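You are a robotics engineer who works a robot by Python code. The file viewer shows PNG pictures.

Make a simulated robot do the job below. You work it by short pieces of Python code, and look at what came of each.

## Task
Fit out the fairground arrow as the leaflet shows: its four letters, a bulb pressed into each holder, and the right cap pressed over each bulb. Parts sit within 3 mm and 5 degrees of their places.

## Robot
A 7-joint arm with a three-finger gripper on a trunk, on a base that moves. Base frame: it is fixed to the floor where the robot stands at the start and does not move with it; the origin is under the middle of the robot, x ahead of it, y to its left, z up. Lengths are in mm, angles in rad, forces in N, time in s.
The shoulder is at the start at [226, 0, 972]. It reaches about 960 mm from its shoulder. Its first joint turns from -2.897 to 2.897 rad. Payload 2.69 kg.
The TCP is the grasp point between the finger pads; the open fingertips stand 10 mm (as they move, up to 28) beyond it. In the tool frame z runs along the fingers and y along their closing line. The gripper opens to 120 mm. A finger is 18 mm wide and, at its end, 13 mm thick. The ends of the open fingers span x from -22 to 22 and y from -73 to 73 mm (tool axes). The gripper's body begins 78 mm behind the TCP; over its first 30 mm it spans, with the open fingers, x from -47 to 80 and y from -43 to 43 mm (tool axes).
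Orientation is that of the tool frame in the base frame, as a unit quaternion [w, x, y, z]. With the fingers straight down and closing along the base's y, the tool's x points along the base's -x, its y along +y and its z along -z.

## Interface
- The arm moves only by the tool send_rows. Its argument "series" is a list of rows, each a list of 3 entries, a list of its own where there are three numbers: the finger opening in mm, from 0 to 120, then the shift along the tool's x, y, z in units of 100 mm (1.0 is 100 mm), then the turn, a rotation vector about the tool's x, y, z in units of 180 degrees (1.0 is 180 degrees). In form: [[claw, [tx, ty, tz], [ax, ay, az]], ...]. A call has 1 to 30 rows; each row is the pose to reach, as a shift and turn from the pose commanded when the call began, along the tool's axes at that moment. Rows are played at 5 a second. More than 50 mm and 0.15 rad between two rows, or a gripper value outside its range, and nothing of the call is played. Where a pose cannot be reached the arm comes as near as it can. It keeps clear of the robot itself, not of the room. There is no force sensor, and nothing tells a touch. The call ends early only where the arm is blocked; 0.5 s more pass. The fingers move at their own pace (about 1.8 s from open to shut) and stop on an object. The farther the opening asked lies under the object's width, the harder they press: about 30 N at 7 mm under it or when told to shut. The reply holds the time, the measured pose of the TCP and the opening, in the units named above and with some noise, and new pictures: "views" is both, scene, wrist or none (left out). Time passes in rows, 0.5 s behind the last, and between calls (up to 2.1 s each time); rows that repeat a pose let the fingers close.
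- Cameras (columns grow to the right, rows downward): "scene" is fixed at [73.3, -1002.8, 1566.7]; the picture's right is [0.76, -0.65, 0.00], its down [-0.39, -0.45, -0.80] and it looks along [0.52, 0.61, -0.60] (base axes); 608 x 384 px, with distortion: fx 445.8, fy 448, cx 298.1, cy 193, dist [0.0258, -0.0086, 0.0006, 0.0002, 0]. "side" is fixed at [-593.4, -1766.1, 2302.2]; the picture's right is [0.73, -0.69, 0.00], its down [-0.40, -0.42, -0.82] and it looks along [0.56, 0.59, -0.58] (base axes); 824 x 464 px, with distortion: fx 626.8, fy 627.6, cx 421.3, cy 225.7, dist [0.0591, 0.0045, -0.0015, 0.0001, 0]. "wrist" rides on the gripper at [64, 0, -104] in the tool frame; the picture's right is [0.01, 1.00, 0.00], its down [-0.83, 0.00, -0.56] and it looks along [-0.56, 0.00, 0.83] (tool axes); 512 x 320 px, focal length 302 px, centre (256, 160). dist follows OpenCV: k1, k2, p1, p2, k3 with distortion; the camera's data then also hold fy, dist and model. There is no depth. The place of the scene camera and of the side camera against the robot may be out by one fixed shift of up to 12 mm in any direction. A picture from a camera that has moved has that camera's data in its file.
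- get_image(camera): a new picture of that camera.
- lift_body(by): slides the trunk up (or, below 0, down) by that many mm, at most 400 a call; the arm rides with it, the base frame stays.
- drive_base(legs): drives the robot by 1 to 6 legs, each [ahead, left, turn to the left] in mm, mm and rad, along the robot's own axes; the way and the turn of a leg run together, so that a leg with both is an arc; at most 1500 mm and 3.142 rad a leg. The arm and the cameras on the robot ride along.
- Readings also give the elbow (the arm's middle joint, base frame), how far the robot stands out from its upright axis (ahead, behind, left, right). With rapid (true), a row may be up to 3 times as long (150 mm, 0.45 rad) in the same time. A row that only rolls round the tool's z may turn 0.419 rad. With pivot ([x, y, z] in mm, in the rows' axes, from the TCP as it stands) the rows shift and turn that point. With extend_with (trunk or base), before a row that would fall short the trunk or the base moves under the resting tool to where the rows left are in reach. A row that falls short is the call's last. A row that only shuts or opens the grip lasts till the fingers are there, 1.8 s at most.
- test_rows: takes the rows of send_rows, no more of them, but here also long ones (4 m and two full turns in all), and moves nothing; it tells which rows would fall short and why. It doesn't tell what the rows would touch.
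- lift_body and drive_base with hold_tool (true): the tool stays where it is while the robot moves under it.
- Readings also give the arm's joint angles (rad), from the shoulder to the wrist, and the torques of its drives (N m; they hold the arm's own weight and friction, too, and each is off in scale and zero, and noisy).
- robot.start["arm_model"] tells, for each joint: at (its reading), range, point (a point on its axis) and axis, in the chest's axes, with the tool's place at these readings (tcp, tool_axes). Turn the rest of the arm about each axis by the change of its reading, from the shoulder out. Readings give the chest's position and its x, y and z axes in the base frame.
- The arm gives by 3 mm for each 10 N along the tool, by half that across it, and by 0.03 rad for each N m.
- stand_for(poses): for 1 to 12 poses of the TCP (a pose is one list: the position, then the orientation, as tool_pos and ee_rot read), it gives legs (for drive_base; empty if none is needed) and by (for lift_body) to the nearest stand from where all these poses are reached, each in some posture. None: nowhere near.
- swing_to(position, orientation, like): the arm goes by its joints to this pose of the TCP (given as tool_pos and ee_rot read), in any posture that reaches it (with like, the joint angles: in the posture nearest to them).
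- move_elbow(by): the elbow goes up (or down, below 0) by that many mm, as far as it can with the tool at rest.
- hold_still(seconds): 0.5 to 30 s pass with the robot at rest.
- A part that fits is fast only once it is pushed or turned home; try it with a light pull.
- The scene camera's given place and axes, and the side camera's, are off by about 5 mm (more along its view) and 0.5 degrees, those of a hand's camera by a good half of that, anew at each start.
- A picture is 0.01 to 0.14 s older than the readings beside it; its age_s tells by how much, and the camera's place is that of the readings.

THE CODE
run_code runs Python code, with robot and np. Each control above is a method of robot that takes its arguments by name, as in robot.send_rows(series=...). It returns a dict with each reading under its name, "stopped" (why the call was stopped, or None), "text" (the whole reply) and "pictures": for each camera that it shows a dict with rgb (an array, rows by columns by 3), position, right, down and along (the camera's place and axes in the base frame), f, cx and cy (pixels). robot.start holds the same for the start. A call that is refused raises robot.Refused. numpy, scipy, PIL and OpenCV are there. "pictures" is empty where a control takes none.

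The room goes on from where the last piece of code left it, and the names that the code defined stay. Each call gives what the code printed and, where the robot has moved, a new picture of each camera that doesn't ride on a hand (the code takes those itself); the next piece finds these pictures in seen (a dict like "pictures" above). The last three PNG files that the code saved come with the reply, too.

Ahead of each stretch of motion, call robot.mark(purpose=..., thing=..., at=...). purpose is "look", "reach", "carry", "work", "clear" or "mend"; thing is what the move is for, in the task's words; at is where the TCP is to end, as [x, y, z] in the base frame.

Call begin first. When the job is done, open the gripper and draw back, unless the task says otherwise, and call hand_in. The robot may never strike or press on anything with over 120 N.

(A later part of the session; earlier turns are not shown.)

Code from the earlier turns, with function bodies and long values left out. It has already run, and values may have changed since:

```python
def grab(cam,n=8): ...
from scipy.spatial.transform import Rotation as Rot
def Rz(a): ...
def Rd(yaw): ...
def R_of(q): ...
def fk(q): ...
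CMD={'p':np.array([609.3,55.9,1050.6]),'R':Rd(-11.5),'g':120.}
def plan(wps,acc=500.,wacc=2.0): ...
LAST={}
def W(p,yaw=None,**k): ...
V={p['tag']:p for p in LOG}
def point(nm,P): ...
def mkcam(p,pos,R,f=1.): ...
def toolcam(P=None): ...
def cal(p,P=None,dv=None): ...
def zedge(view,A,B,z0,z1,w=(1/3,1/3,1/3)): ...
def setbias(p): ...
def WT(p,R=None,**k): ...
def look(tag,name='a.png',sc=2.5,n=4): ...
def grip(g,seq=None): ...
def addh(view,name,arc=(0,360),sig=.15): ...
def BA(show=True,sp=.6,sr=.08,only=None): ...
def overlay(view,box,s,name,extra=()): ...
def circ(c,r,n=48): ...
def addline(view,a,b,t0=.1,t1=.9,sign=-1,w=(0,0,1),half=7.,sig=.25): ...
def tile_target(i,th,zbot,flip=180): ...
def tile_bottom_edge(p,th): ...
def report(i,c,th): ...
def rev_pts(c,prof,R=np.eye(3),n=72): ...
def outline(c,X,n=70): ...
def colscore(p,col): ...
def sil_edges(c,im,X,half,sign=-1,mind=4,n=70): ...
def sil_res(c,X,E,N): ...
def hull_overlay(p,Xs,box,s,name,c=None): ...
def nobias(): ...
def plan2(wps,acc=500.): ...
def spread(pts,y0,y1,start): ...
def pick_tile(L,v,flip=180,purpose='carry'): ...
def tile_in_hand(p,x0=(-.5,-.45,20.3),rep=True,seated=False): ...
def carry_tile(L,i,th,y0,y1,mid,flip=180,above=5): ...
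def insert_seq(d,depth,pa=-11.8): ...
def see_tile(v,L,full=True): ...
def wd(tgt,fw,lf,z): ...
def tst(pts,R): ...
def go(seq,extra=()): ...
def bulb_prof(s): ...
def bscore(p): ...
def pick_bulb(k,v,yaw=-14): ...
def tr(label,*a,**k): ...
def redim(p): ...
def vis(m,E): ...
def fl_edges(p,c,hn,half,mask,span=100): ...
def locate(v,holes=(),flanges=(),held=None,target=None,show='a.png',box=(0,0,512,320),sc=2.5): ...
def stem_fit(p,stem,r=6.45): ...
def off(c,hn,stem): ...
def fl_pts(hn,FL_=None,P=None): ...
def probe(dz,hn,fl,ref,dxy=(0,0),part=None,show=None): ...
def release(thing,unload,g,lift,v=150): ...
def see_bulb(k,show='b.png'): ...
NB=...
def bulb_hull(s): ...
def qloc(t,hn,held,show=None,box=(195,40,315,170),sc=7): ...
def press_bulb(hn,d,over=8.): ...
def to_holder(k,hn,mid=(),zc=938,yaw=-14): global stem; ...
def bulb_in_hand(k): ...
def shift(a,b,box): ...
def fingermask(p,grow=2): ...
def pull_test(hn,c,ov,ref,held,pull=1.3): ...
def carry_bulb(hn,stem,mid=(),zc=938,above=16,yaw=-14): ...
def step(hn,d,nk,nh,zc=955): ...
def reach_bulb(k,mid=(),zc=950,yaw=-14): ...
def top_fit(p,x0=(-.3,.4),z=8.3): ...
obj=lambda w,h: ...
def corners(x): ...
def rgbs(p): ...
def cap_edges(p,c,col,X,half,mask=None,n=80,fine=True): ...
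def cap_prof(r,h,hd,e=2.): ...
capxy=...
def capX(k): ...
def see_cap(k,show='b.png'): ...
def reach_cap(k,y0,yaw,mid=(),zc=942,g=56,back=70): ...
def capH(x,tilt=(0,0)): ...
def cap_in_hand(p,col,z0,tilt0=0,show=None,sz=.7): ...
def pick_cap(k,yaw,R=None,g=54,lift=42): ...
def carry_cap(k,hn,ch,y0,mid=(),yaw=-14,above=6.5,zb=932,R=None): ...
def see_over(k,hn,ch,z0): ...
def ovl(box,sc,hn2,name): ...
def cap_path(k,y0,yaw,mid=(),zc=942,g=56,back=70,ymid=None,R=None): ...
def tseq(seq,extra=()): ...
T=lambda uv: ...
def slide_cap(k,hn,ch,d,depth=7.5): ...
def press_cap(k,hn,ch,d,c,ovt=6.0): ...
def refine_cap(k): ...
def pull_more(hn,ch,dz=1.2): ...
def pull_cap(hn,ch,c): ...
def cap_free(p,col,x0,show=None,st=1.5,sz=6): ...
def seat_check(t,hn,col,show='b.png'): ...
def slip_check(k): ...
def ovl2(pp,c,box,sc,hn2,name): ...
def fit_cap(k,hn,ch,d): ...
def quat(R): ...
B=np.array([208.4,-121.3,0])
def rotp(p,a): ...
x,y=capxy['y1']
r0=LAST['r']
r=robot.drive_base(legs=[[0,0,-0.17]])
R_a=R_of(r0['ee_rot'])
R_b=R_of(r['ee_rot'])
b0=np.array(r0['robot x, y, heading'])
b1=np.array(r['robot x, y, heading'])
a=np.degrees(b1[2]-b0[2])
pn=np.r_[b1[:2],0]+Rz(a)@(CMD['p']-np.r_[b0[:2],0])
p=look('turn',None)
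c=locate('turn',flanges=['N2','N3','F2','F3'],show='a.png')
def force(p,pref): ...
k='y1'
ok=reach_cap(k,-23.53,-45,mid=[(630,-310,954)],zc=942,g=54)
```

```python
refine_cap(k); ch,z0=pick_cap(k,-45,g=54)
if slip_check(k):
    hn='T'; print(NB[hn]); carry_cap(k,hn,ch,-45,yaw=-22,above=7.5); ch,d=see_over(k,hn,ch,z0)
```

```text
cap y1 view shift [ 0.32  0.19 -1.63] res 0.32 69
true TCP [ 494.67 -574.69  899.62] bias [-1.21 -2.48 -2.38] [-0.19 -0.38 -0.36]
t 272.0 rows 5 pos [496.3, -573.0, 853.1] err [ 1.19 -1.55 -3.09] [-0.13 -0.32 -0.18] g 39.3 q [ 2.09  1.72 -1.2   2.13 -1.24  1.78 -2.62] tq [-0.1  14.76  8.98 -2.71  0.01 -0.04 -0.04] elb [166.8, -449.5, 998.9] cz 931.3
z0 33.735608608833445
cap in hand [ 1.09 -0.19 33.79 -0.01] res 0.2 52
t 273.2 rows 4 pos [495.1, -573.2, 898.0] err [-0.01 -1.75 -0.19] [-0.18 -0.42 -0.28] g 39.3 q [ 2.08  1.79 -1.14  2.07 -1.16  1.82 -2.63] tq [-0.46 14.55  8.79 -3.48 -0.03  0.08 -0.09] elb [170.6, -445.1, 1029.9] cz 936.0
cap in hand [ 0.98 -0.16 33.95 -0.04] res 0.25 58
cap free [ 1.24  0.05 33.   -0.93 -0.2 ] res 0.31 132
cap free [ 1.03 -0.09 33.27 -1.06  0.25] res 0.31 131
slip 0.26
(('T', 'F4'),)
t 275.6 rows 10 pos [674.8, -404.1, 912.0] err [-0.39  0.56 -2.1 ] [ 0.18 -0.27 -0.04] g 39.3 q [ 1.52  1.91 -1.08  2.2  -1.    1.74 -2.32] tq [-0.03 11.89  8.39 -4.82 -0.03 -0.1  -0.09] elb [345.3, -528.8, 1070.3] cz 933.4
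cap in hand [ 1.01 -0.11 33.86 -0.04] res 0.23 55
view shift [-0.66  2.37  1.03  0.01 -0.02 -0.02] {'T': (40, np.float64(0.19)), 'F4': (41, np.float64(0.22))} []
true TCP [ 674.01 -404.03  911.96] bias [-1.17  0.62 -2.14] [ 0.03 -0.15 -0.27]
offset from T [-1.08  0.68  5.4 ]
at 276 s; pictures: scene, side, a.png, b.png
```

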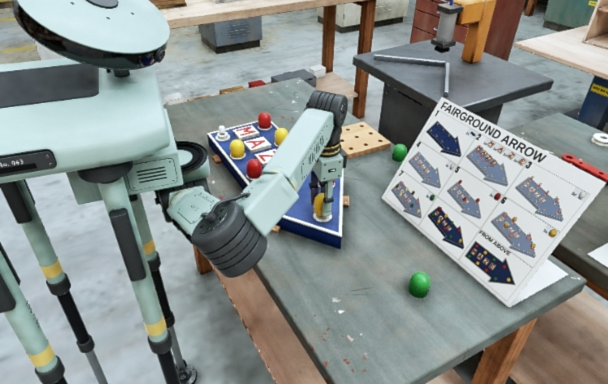

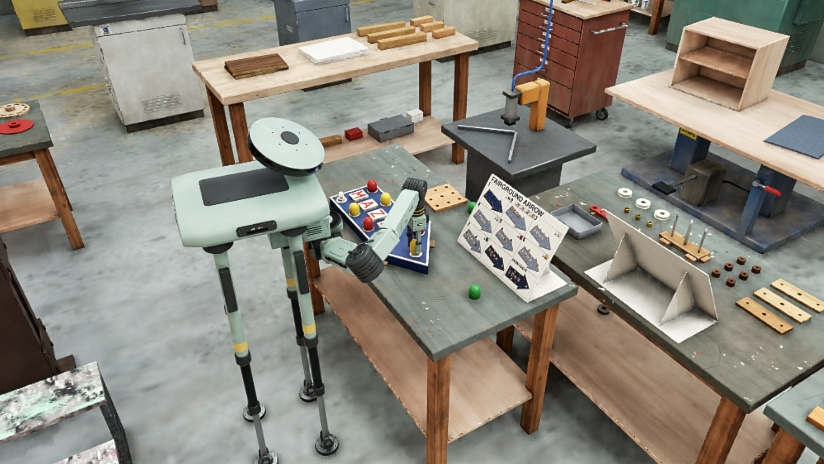

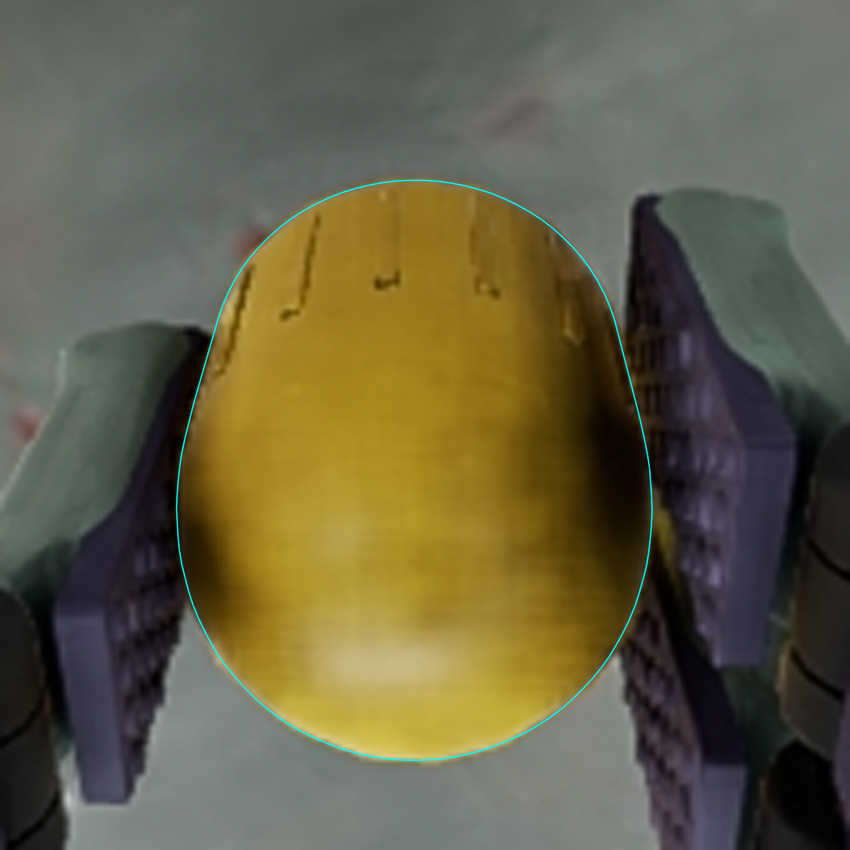

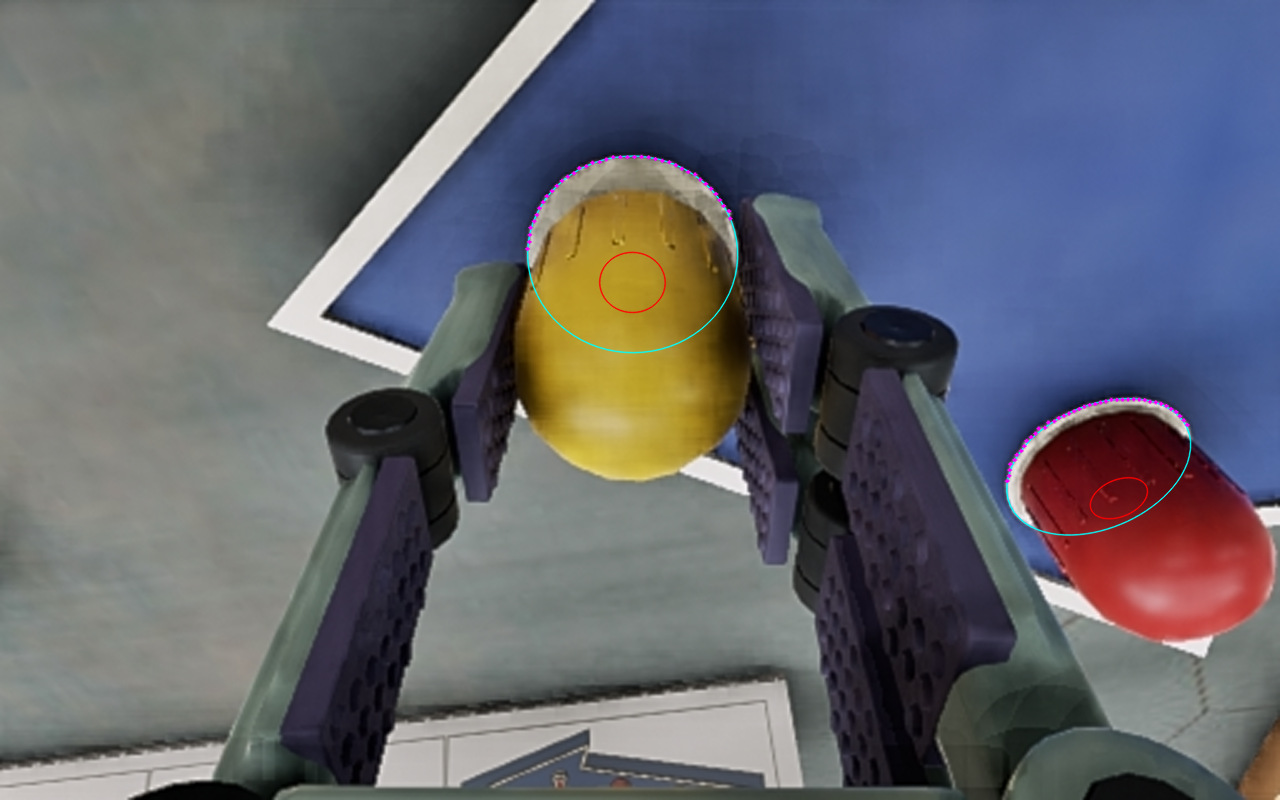

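```python
print(fit_cap(k,hn,ch,d))
```

```text
t 276.6 rows 3 pos [675.8, -405.0, 899.8] err [-0.31  0.23 -1.39] [ 0.18 -0.27 -0.04] g 39.3 q [ 1.52  1.89 -1.1   2.21 -1.03  1.72 -2.31] tq [ 0.06 11.87  8.4  -4.42 -0.08 -0.07  0.04] elb [342.4, -531.3, 1059.2] cz 933.4
offset from T [-0.02 -0.19 -6.81]
F [ 0.61 -0.35  0.21] over -1.45
t 277.4 rows 3 pos [674.5, -404.7, 897.3] err [-1.62  0.4   6.65] [ 0.   -0.58 -0.04] g 39.3 q [ 1.52  1.89 -1.11  2.22 -1.04  1.71 -2.31] tq [ 0.52  9.92  2.43 -1.11 -0.46  0.57 -0.01] elb [341.3, -530.2, 1059.7] cz 933.7
offset from T [-0.13 -0.04 -9.44]
over 6.465375260679707 6.64859380548296 F [ 1.74  1.31 19.7 ]
cap in hand [ 0.91 -0.16 33.92 -0.08] res 0.28 50
pull: read moved [ 0.1 -0.1  0. ] seen [ 0.11 -0.07 -0.05] over -2.8 F [ 2.19  2.72 -1.78] g 39.3
offset from T [-0.06 -0.06 -9.49]
True
at 278 s; pictures: scene, side, a.png
```

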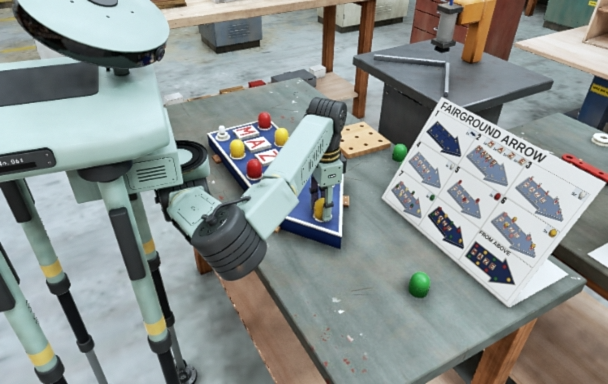

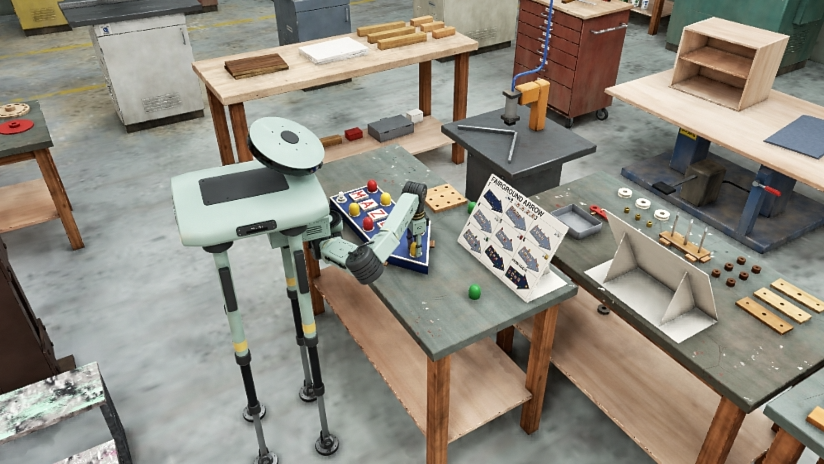

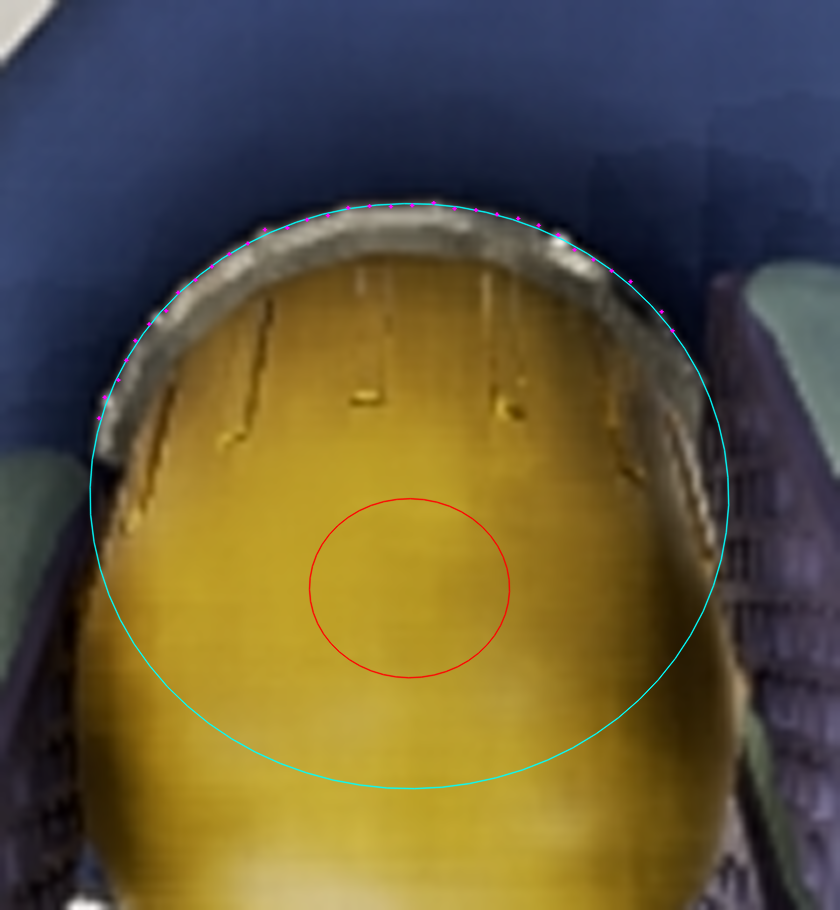

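```python
release('yellow cap',-1.8,54,49); p=look('relT','a.png')
k='g1'; x,y=capxy[k]
for yaw in (-36,-42,-48,-54):
    seq=cap_path(k,-22,yaw,[],945,54); t=tseq(seq,[(np.array([x,y,852.]),Rd(yaw),54)]); print(yaw,t)
    if 'every' in t[0]: break
yg=yaw-5; ok=reach_cap(k,-22,yg,zc=945,g=54); print(ok)
```

```text
t 279.9 rows 5 pos [674.5, -404.8, 948.0] err [-1.62  0.3   0.7 ] [ 0.14 -0.49 -0.04] g 54.0 q [ 1.51  1.94 -1.02  2.13 -0.95  1.79 -2.33] tq [-0.47 12.08  8.   -5.5  -0.13  0.   -0.07] elb [346.7, -522.8, 1083.1] cz 933.9
-36 ('every row is in reach', 10)
t 282.1 rows 9 pos [692.7, -686.1, 902.4] err [-0.89 -1.45  0.4 ] [ 0.07 -0.15  0.04] g 54.0 q [ 1.43  1.85 -1.35  1.42 -1.32  1.82 -2.75] tq [-0.37 20.06 10.08 -2.06  0.01  0.04  0.03] elb [372.1, -544.1, 1038.3] cz 933.1
cap g1 view shift [-0.95  0.27  0.03] res 0.3 74
True
at 282 s; pictures: scene, side, a.png, b.png
```

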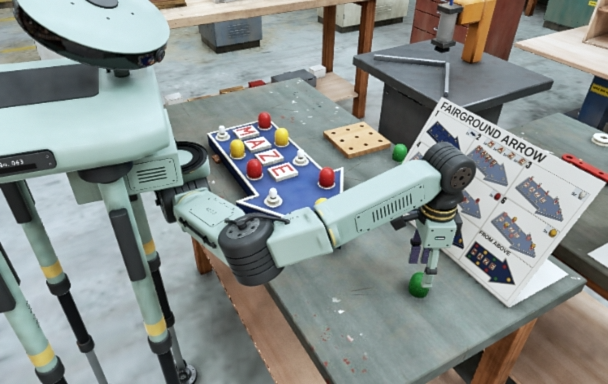

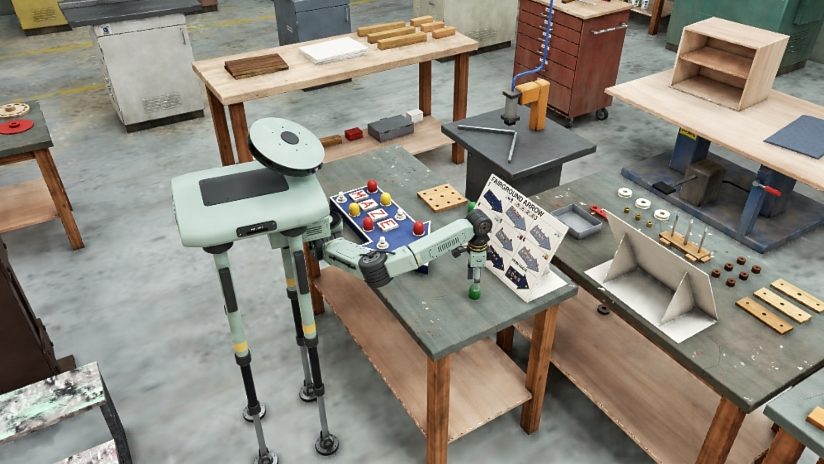

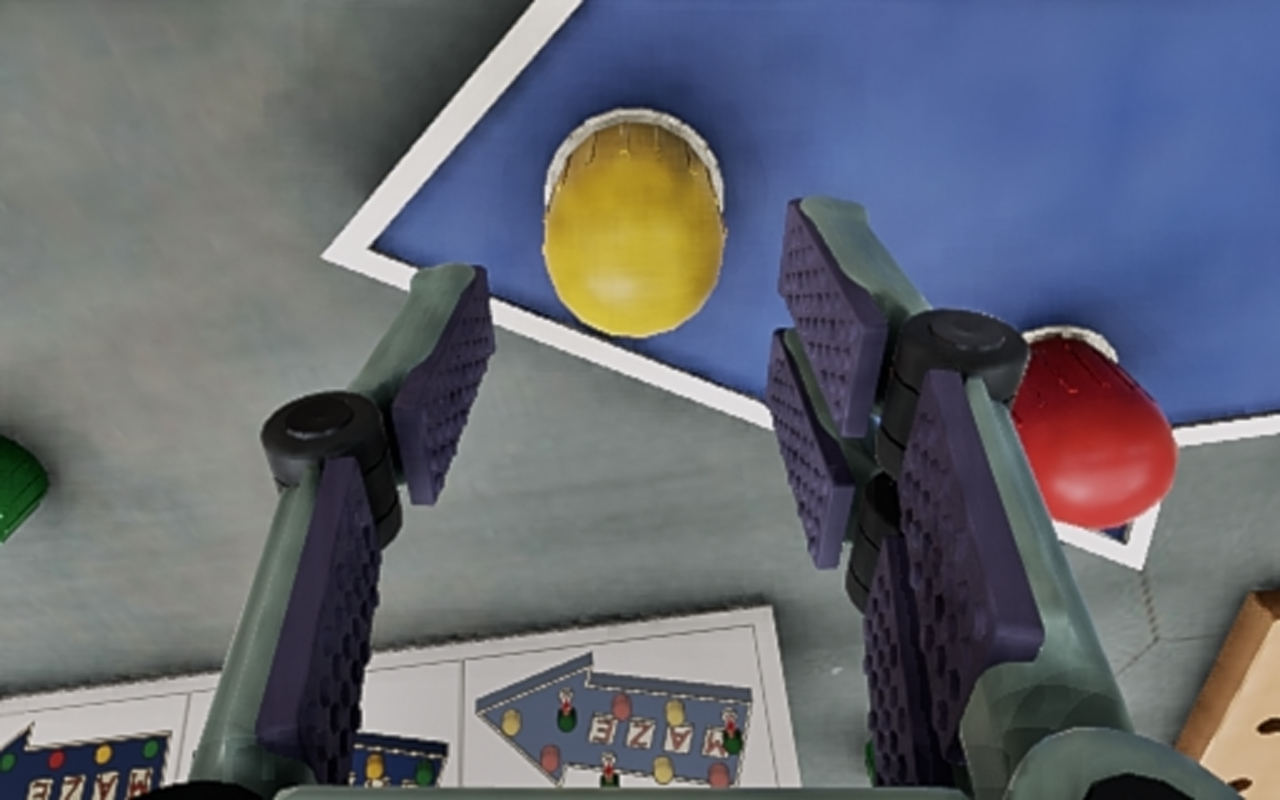

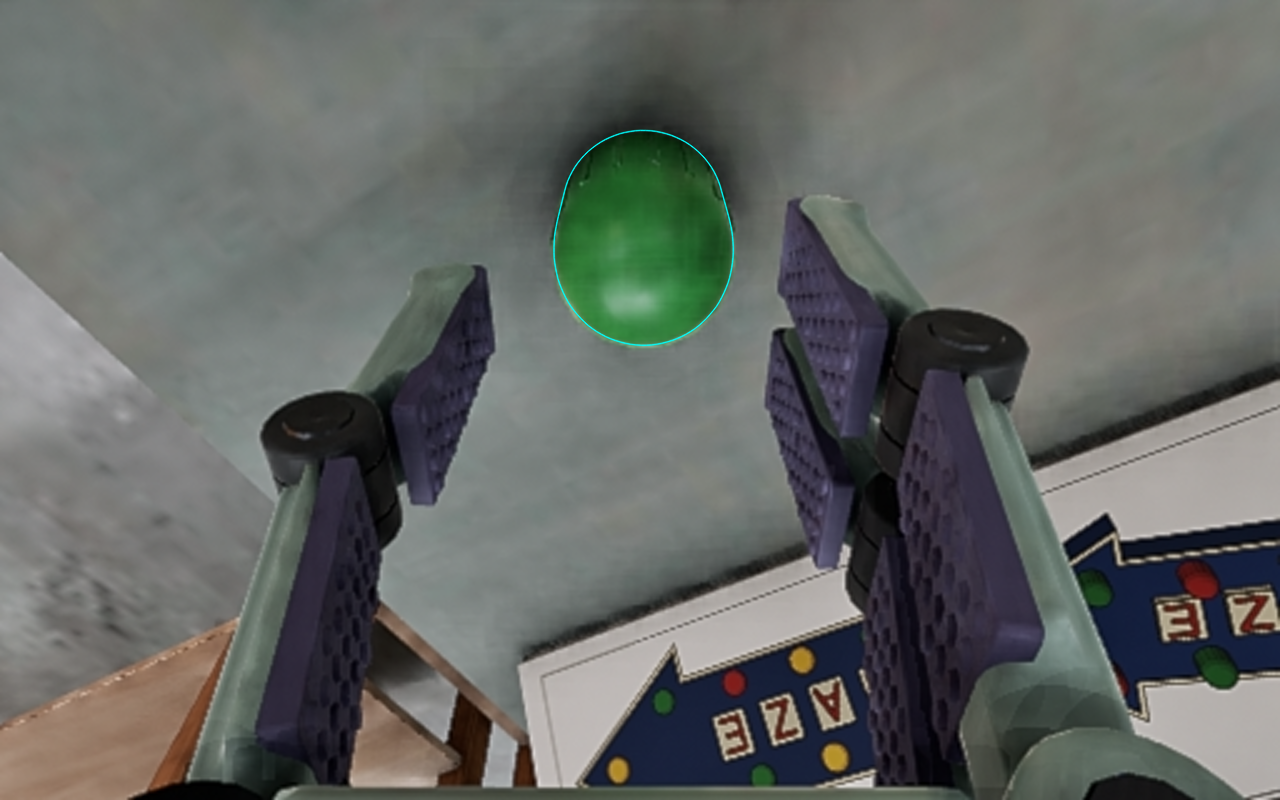

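```python
refine_cap(k); ch,z0=pick_cap(k,yg,g=54)
if slip_check(k):
    hn='N4'; print(NB[hn]); carry_cap(k,hn,ch,yg,yaw=-18,above=7.5); ch,d=see_over(k,hn,ch,z0)
```

```text
cap g1 view shift [-0.14  0.04  0.03] res 0.3 74
true TCP [ 692.62 -686.04  902.34] bias [-0.98 -1.39  0.34] [-0.04 -0.09 -0.14]
t 284.2 rows 5 pos [695.1, -685.2, 855.9] err [-0.03 -1.37  1.07] [-0.08 -0.21  0.04] g 39.7 q [ 1.45  1.78 -1.4   1.49 -1.37  1.76 -2.72] tq [ 0.58 20.05 10.61 -1.91 -0.1   0.07 -0.09] elb [368.0, -548.7, 1014.4] cz 933.1
z0 35.82129498590518
cap in hand [-0.18  0.64 36.1  -0.29] res 0.2 53
t 285.4 rows 4 pos [694.5, -683.6, 896.8] err [-0.63  0.23 -0.03] [-0.08 -0.21  0.04] g 39.7 q [ 1.43  1.84 -1.35  1.43 -1.33  1.81 -2.74] tq [-0.23 20.33 10.48 -1.91 -0.01  0.04  0.02] elb [377.1, -542.1, 1035.6] cz 933.1
cap in hand [-0.15  0.59 35.87 -0.03] res 0.2 56
cap free [ 0.34  0.35 33.6  -3.32  0.34] res 0.3 124
cap free [ 0.34  0.46 33.43 -3.09  0.34] res 0.22 139
slip -0.18
(('N3', 'N4', 'T', 'F3', 'F4'),)
t 288.5 rows 14 pos [616.5, -280.2, 913.2] err [-1.61  1.31 -2.81] [ 0.23 -0.04 -0.17] g 39.7 q [ 1.46  1.92 -0.83  2.48 -0.77  1.69 -1.99] tq [ 0.28  9.91  6.11 -6.56 -0.09 -0.06 -0.01] elb [361.7, -526.3, 1079.4] cz 934.4
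cap in hand [-0.18  0.55 35.88  0.02] res 0.3 55
view shift [ 0.39  0.58 -0.22  0.   -0.05  0.18] {'N3': (41, np.float64(0.39)), 'N4': (38, np.float64(0.16)), 'T': (26, np.float64(0.32)), 'F3': (22, np.float64(0.11)), 'F4': (38, np.float64(0.11))} []
true TCP [ 616.1  -280.27  914.03] bias [-2.02  1.24 -1.98] [ 0.28 -0.19 -0.18]
offset from N4 [-1.88  1.39  5.52]
at 289 s; pictures: scene, side, a.png, b.png
```

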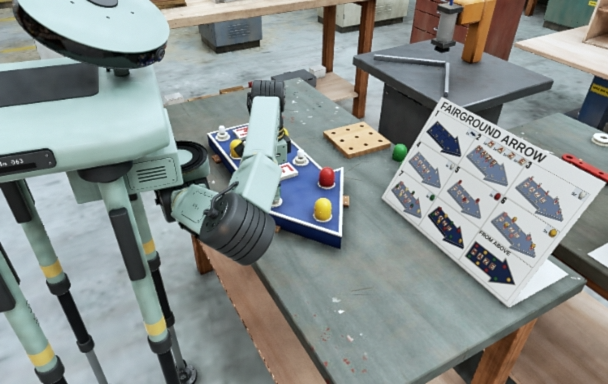

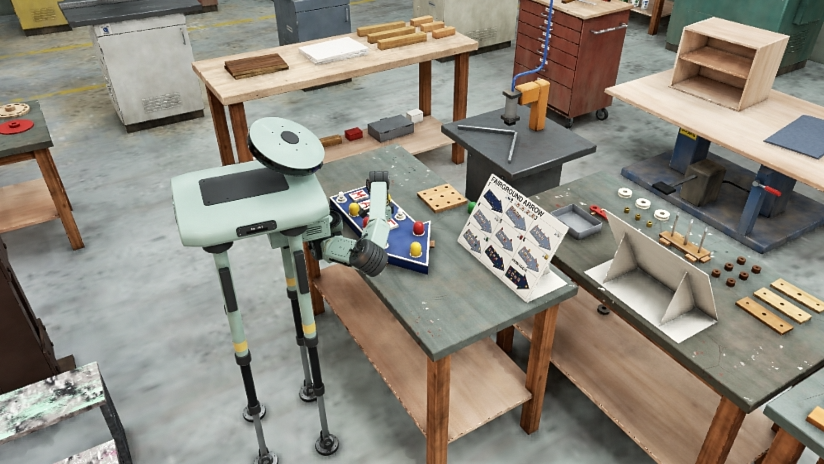

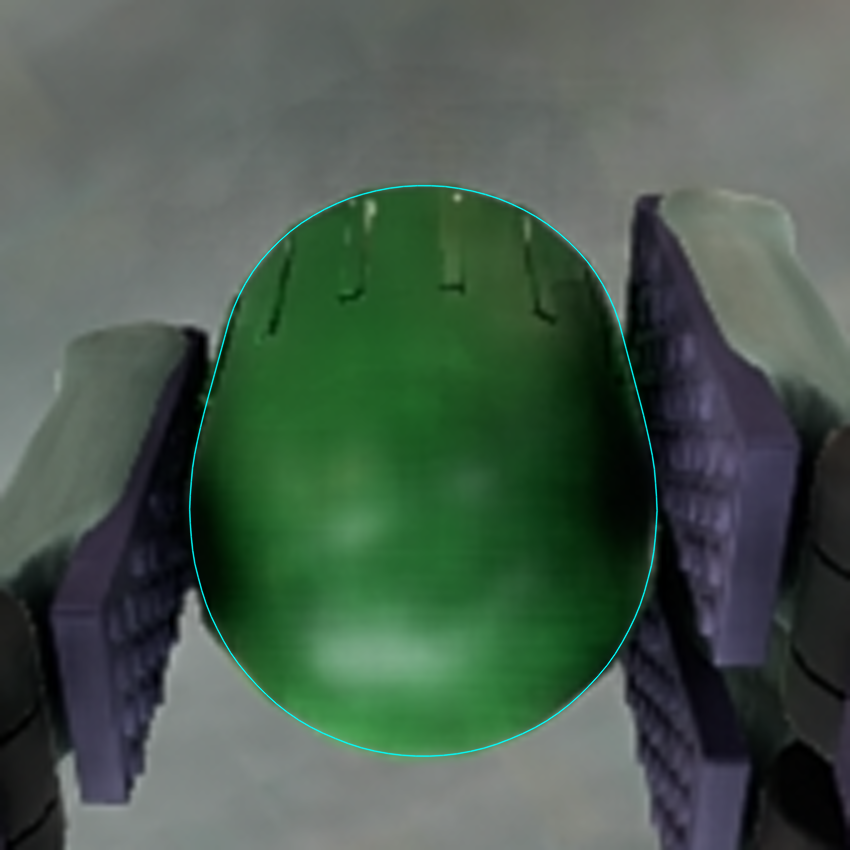

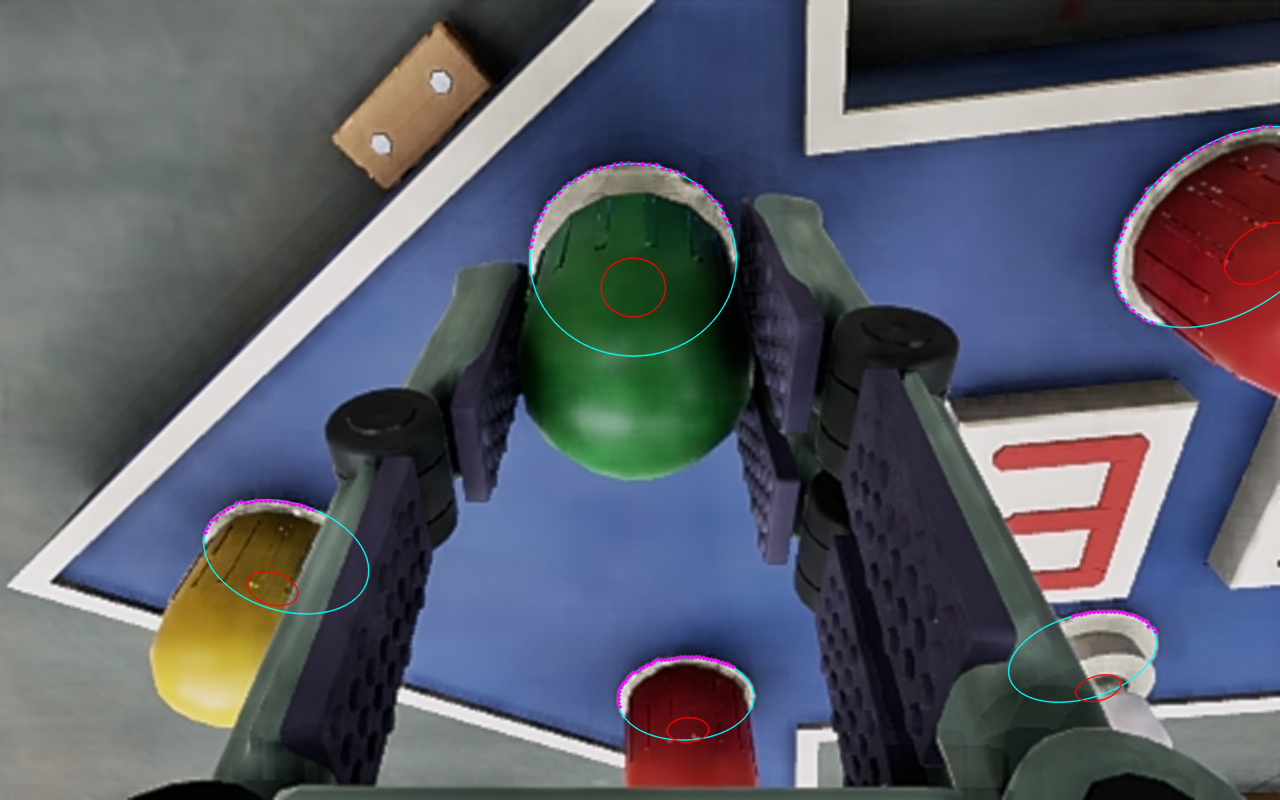

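```python
print(fit_cap(k,hn,ch,d))
```

```text
t 289.5 rows 3 pos [618.1, -283.3, 901.9] err [-1.61 -0.61 -1.09] [-0.13 -0.1  -0.06] g 39.7 q [ 1.47  1.92 -0.87  2.5  -0.81  1.66 -2.  ] tq [ 0.64 10.43  6.18 -6.47 -0.33  0.35  0.04] elb [357.5, -528.5, 1079.4] cz 934.8
offset from N4 [ 0.35 -0.7  -7.5 ]
F [ 0.93  1.69 -0.56] over -1.97
t 290.3 rows 3 pos [618.9, -281.3, 897.3] err [-0.57  0.91  4.68] [-0.04 -0.23 -0.19] g 39.7 q [ 1.46  1.92 -0.88  2.5  -0.81  1.66 -1.99] tq [ 1.37  9.27  1.59 -1.41 -1.55  0.55 -0.01] elb [360.6, -528.3, 1078.1] cz 935.2
offset from N4 [  0.35  -0.14 -10.53]
over 5.368849002142383 4.683777388672297 F [-1.67  5.46 23.52]
cap in hand [ 5.29  0.61 30.15  1.31] res 0.61 51
pull: read moved [0. 0. 0.] seen [ 0.02 -0.04  0.01] over -2.8 F [-0.55  4.03 -4.47] g 39.7
offset from N4 [  0.42  -0.17 -10.52]
True
at 291 s; pictures: scene, side, a.png
```

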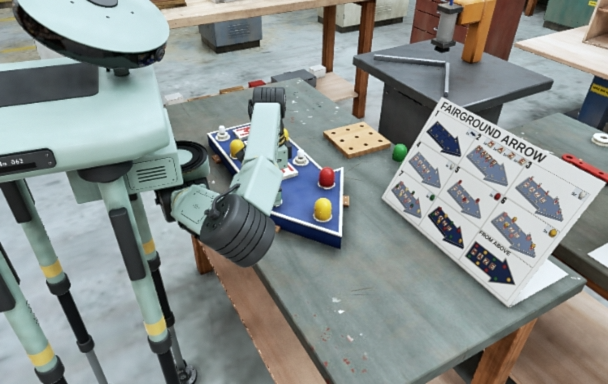

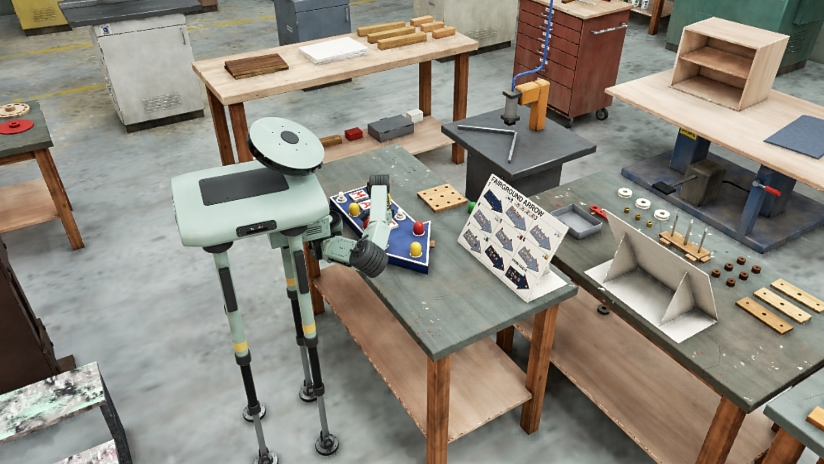

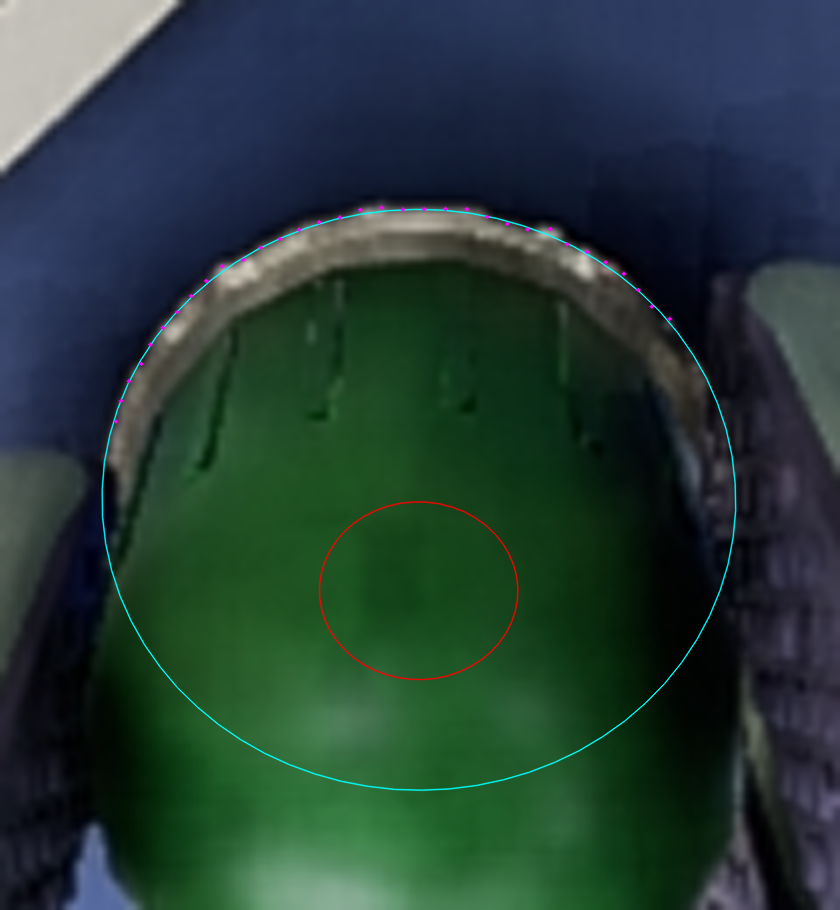

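```python
release('green cap',-1.6,54,52); p=look('relN4c','a.png')
k='g2'; capxy[k]=np.array(capxy[k],float)+[2,0]; ok=reach_cap(k,-18,-18,mid=[(840,-295,955)],zc=932,g=54); print(ok)
```

```text
t 292.6 rows 5 pos [618.7, -283.7, 950.7] err [-0.77 -1.49  0.2 ] [ 0.08 -0.24 -0.19] g 53.8 q [ 1.46  1.96 -0.77  2.39 -0.71  1.75 -2.01] tq [ 0.15  9.51  5.23 -6.28 -0.14  0.1  -0.02] elb [360.2, -518.9, 1095.4] cz 934.4
t 295.6 rows 13 pos [1082.4, -319.4, 903.3] err [-0.04  0.8   1.3 ] [ 0.    0.   -0.19] g 53.8 q [ 0.15  1.89 -1.61  0.66 -1.34  1.8  -2.67] tq [ 0.67 25.68  6.22 -2.08 -0.16 -0.09 -0.01] elb [734.1, -340.5, 1044.8] cz 934.6
cap g2 view shift [2.84 0.87 0.02] res 0.29 72
True
at 296 s; pictures: scene, side, a.png, b.png
```

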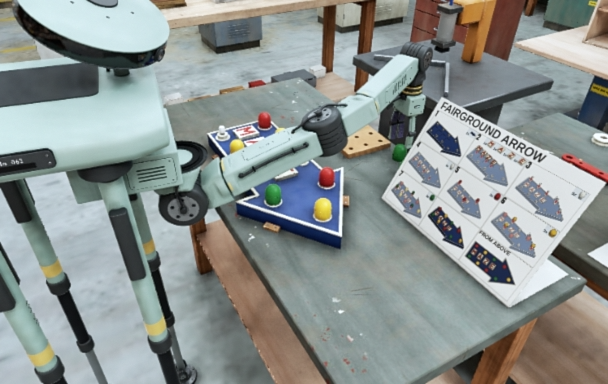

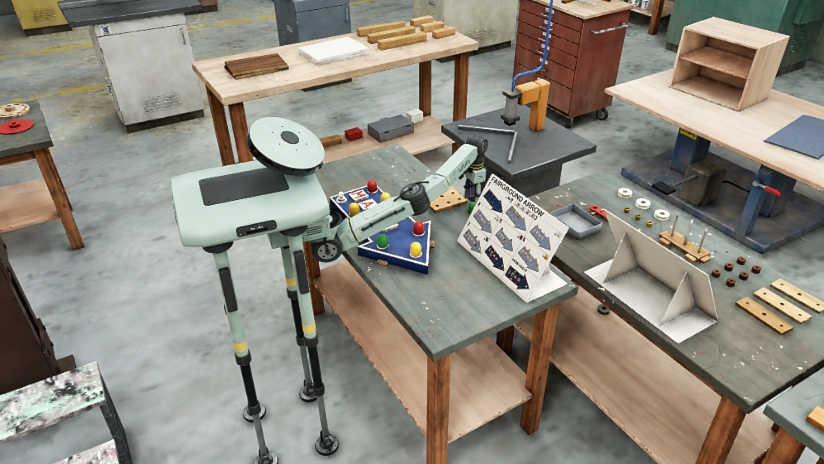

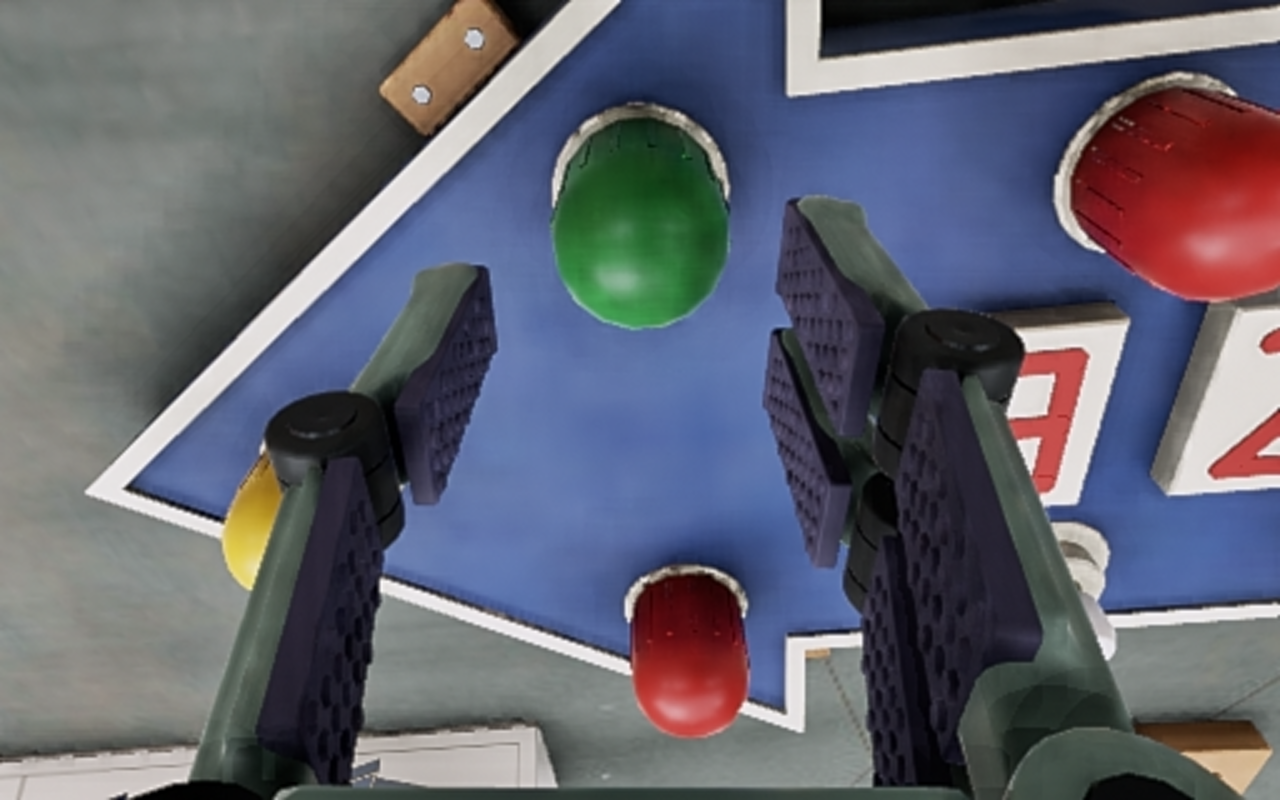

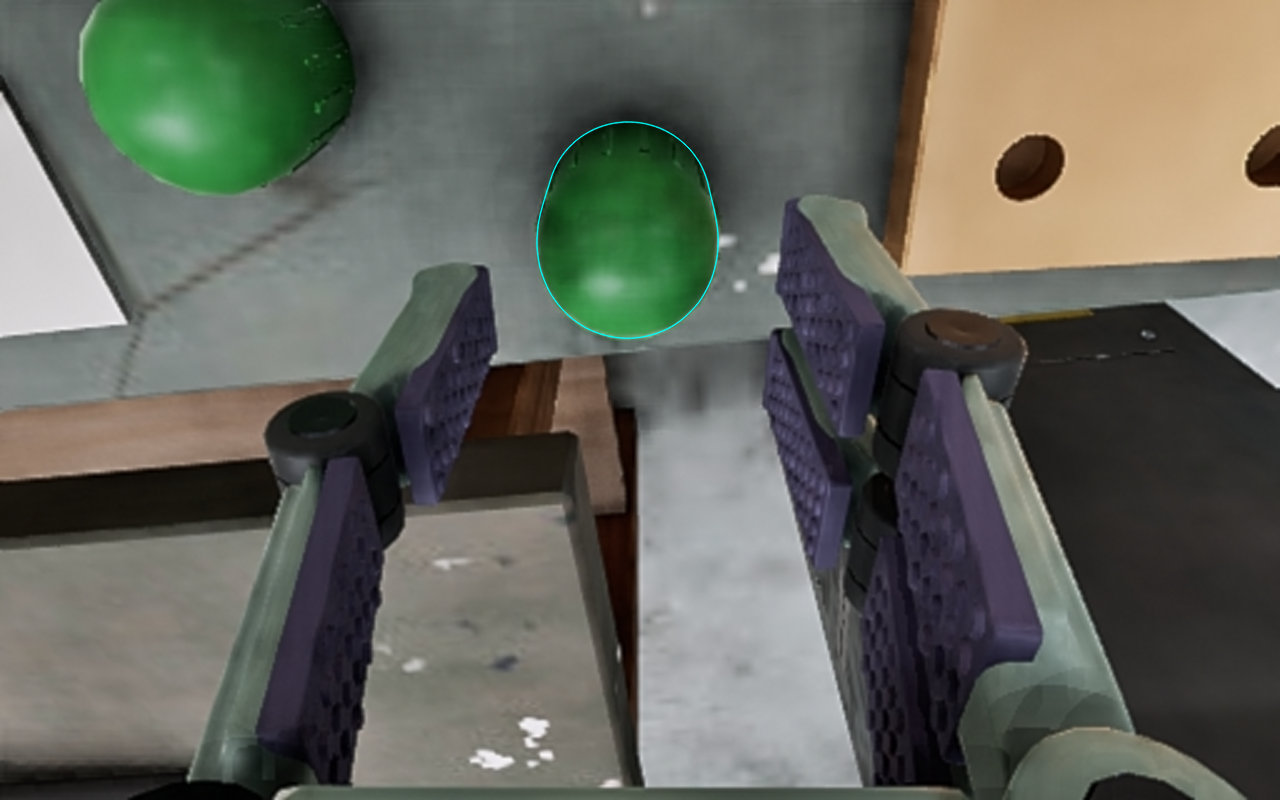

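```python
SG2={'scene':grab('scene',8),'side':grab('side',8),'r':LAST['r']}
refine_cap(k); ch,z0=pick_cap(k,-18,g=54)
if slip_check(k):
    hn='F3'; print(NB[hn]); carry_cap(k,hn,ch,-18,yaw=-18,above=7.5); ch,d=see_over(k,hn,ch,z0)
```

```text
cap g2 view shift [0.43 0.14 0.02] res 0.27 72
true TCP [1082.   -319.92  901.77] bias [-0.44  0.28 -0.23] [-0.04 -0.04 -0.19]
t 297.7 rows 5 pos [1080.2, -321.1, 856.5] err [-0.16  0.05  1.39] [-0.04 -0.23 -0.19] g 39.2 q [ 0.23  1.84 -1.61  0.82 -1.35  1.72 -2.59] tq [-0.37 24.88  7.57 -1.8  -0.06  0.03 -0.06] elb [725.4, -367.9, 1026.8] cz 934.6
z0 36.97848027308487
cap in hand [-0.92  0.24 36.85  0.1 ] res 0.35 56
t 298.8 rows 4 pos [1078.8, -321.0, 898.4] err [-1.56  0.15  1.29] [-0.04 -0.23 -0.19] g 39.2 q [ 0.19  1.89 -1.6   0.72 -1.34  1.79 -2.64] tq [ 0.23 25.27  6.56 -1.63 -0.14  0.07  0.  ] elb [730.8, -354.5, 1045.9] cz 934.6
cap in hand [-1.01  0.14 36.84  0.02] res 0.2 50
cap free [-0.48  0.22 35.02 -2.02  0.02] res 0.43 129
cap free [-0.51  0.32 34.28 -3.47  0.1 ] res 0.29 119
slip -0.74
(('F2', 'F3', 'F4'),)
t 301.6 rows 12 pos [793.2, -186.2, 916.5] err [-0.18 -1.62 -0.48] [-0.04 -0.23 -0.19] g 39.2 q [ 0.74  1.97 -1.18  2.06 -1.04  1.71 -1.76] tq [-0.7  13.52  8.86 -5.13  0.   -0.05  0.  ] elb [594.0, -476.7, 1080.2] cz 933.6
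cap in hand [-1.19  0.32 37.22 -0.11] res 0.25 58
view shift [ 0.63  0.24 -1.01  0.1  -0.02 -0.01] {'F2': (46, np.float64(0.19)), 'F3': (35, np.float64(0.17)), 'F4': (48, np.float64(0.13))} []
true TCP [ 792.4  -186.07  916.33] bias [-0.98 -1.49 -0.65] [-0.16 -0.25 -0.34]
offset from F3 [-0.71 -1.54  6.66]
at 302 s; pictures: scene, side, a.png, b.png
```

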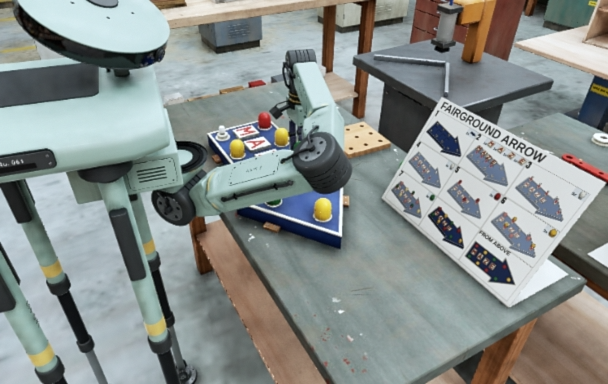

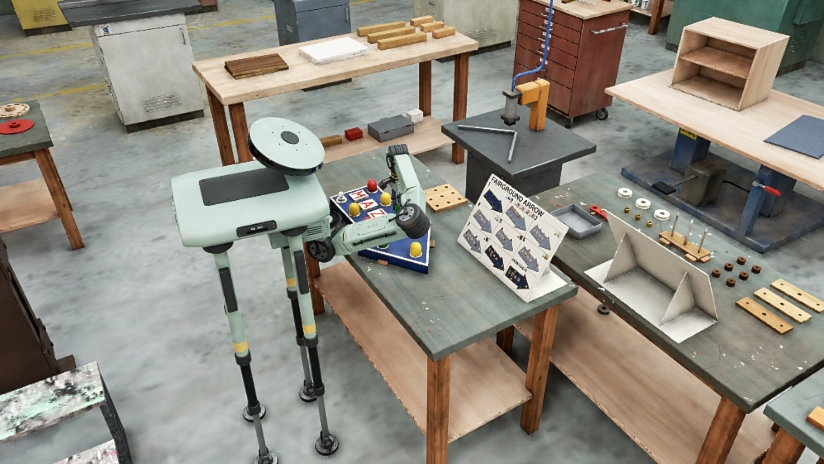

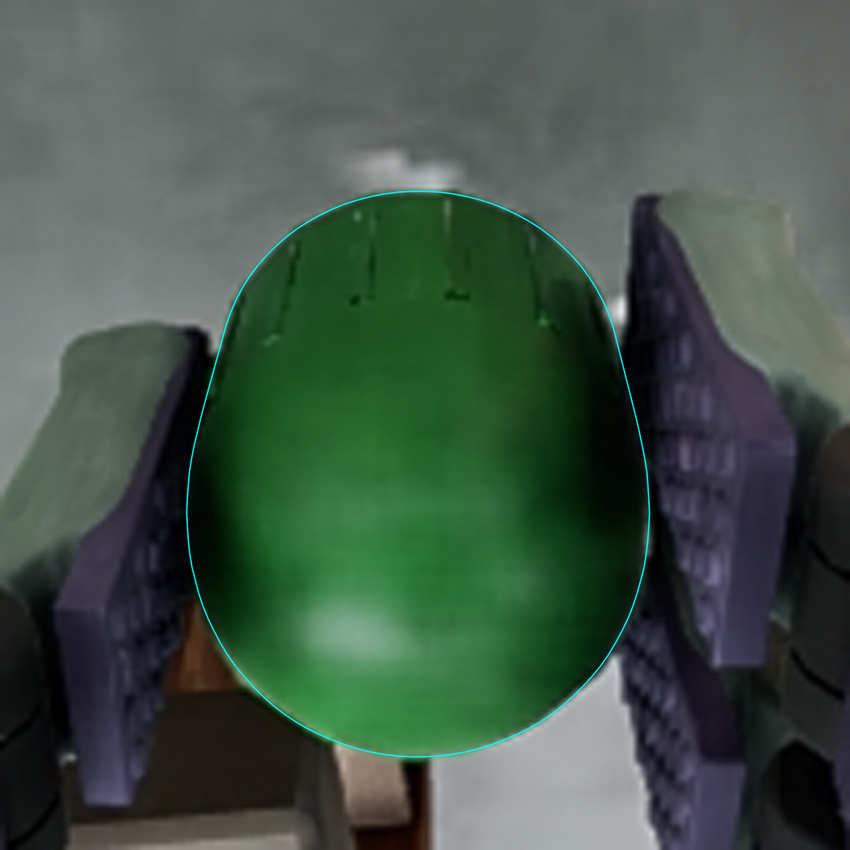

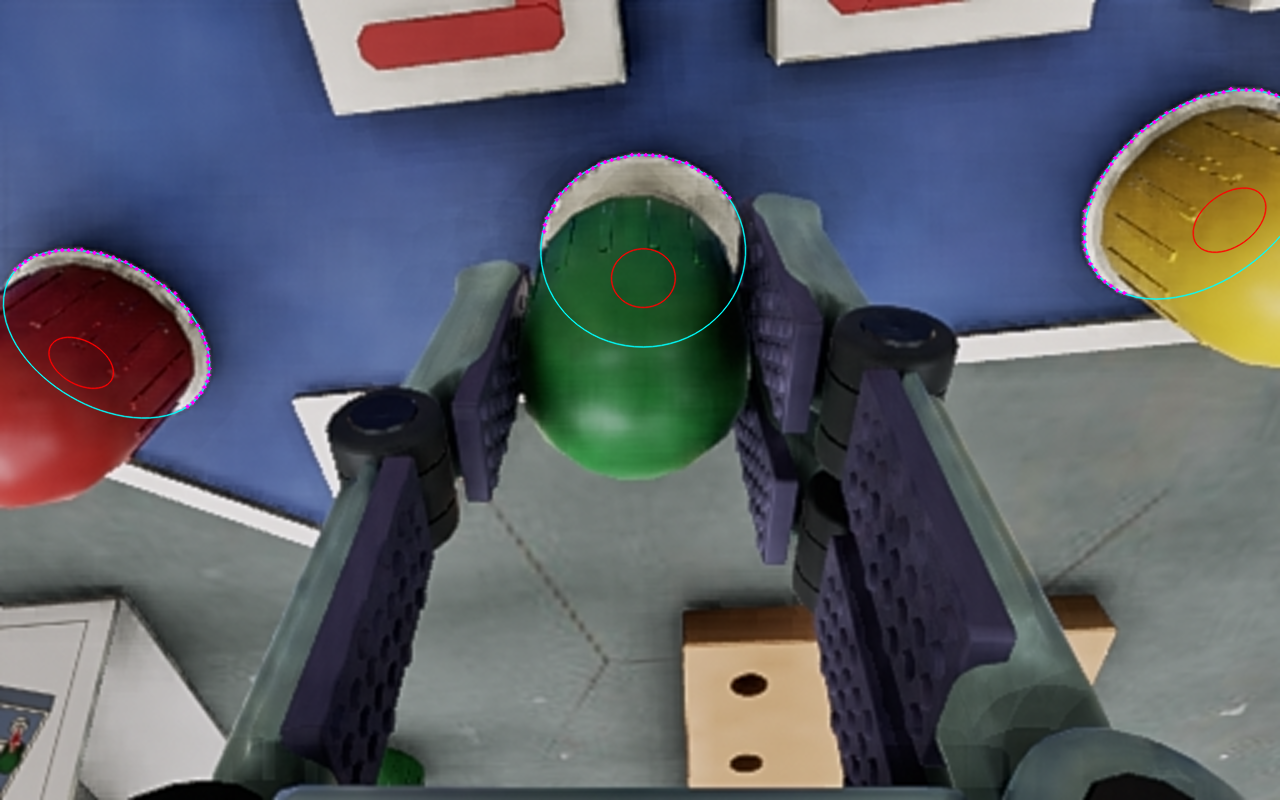

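```python
z0=36.1; ch=(cap_in_hand(V['lift'+k],'g',z0,sz=.3)+cap_in_hand(V['cap'+hn],'g',z0,sz=.3))/2; d=off(cal(V['cap'+hn]),hn,ch[:3])
print(fit_cap(k,hn,ch,d))
```

```text
cap in hand [-0.84  0.13 36.23 -0.54] res 0.21 49
cap in hand [-0.96  0.35 36.33 -1.06] res 0.28 56
offset from F3 [-0.9  -1.47  7.41]
t 302.6 rows 3 pos [792.8, -184.1, 901.1] err [-1.35 -0.77 -0.97] [-0.04 -0.23 -0.19] g 39.2 q [ 0.74  1.95 -1.2   2.08 -1.06  1.68 -1.75] tq [ 0.62 13.05  9.39 -3.99 -0.08 -0.1   0.02] elb [596.4, -480.6, 1080.1] cz 933.5
offset from F3 [-0.26  0.01 -7.4 ]
F [ 2.66  1.74 -0.69] over -0.56
t 303.3 rows 3 pos [793.9, -184.0, 899.9] err [-0.43 -0.67  6.88] [-0.18 -0.43 -0.3 ] g 39.2 q [ 0.74  1.95 -1.21  2.08 -1.07  1.68 -1.75] tq [-0.71  9.66  3.31 -0.87  0.04 -0.31 -0.04] elb [597.0, -482.5, 1078.0] cz 934.3
offset from F3 [ 0.01  0.1  -9.22]
over 6.677469951639182 6.87890419544965 F [ 1.41 -1.03 19.67]
cap in hand [ 4.29  0.32 30.86 -0.08] res 0.38 54
pull: read moved [0.1 0.  0. ] seen [0.02 0.02 0.04] over -2.8 F [ 2.98  1.73 -6.86] g 39.2
offset from F3 [-0.03  0.11 -9.18]
True
at 304 s; pictures: scene, side, a.png
```

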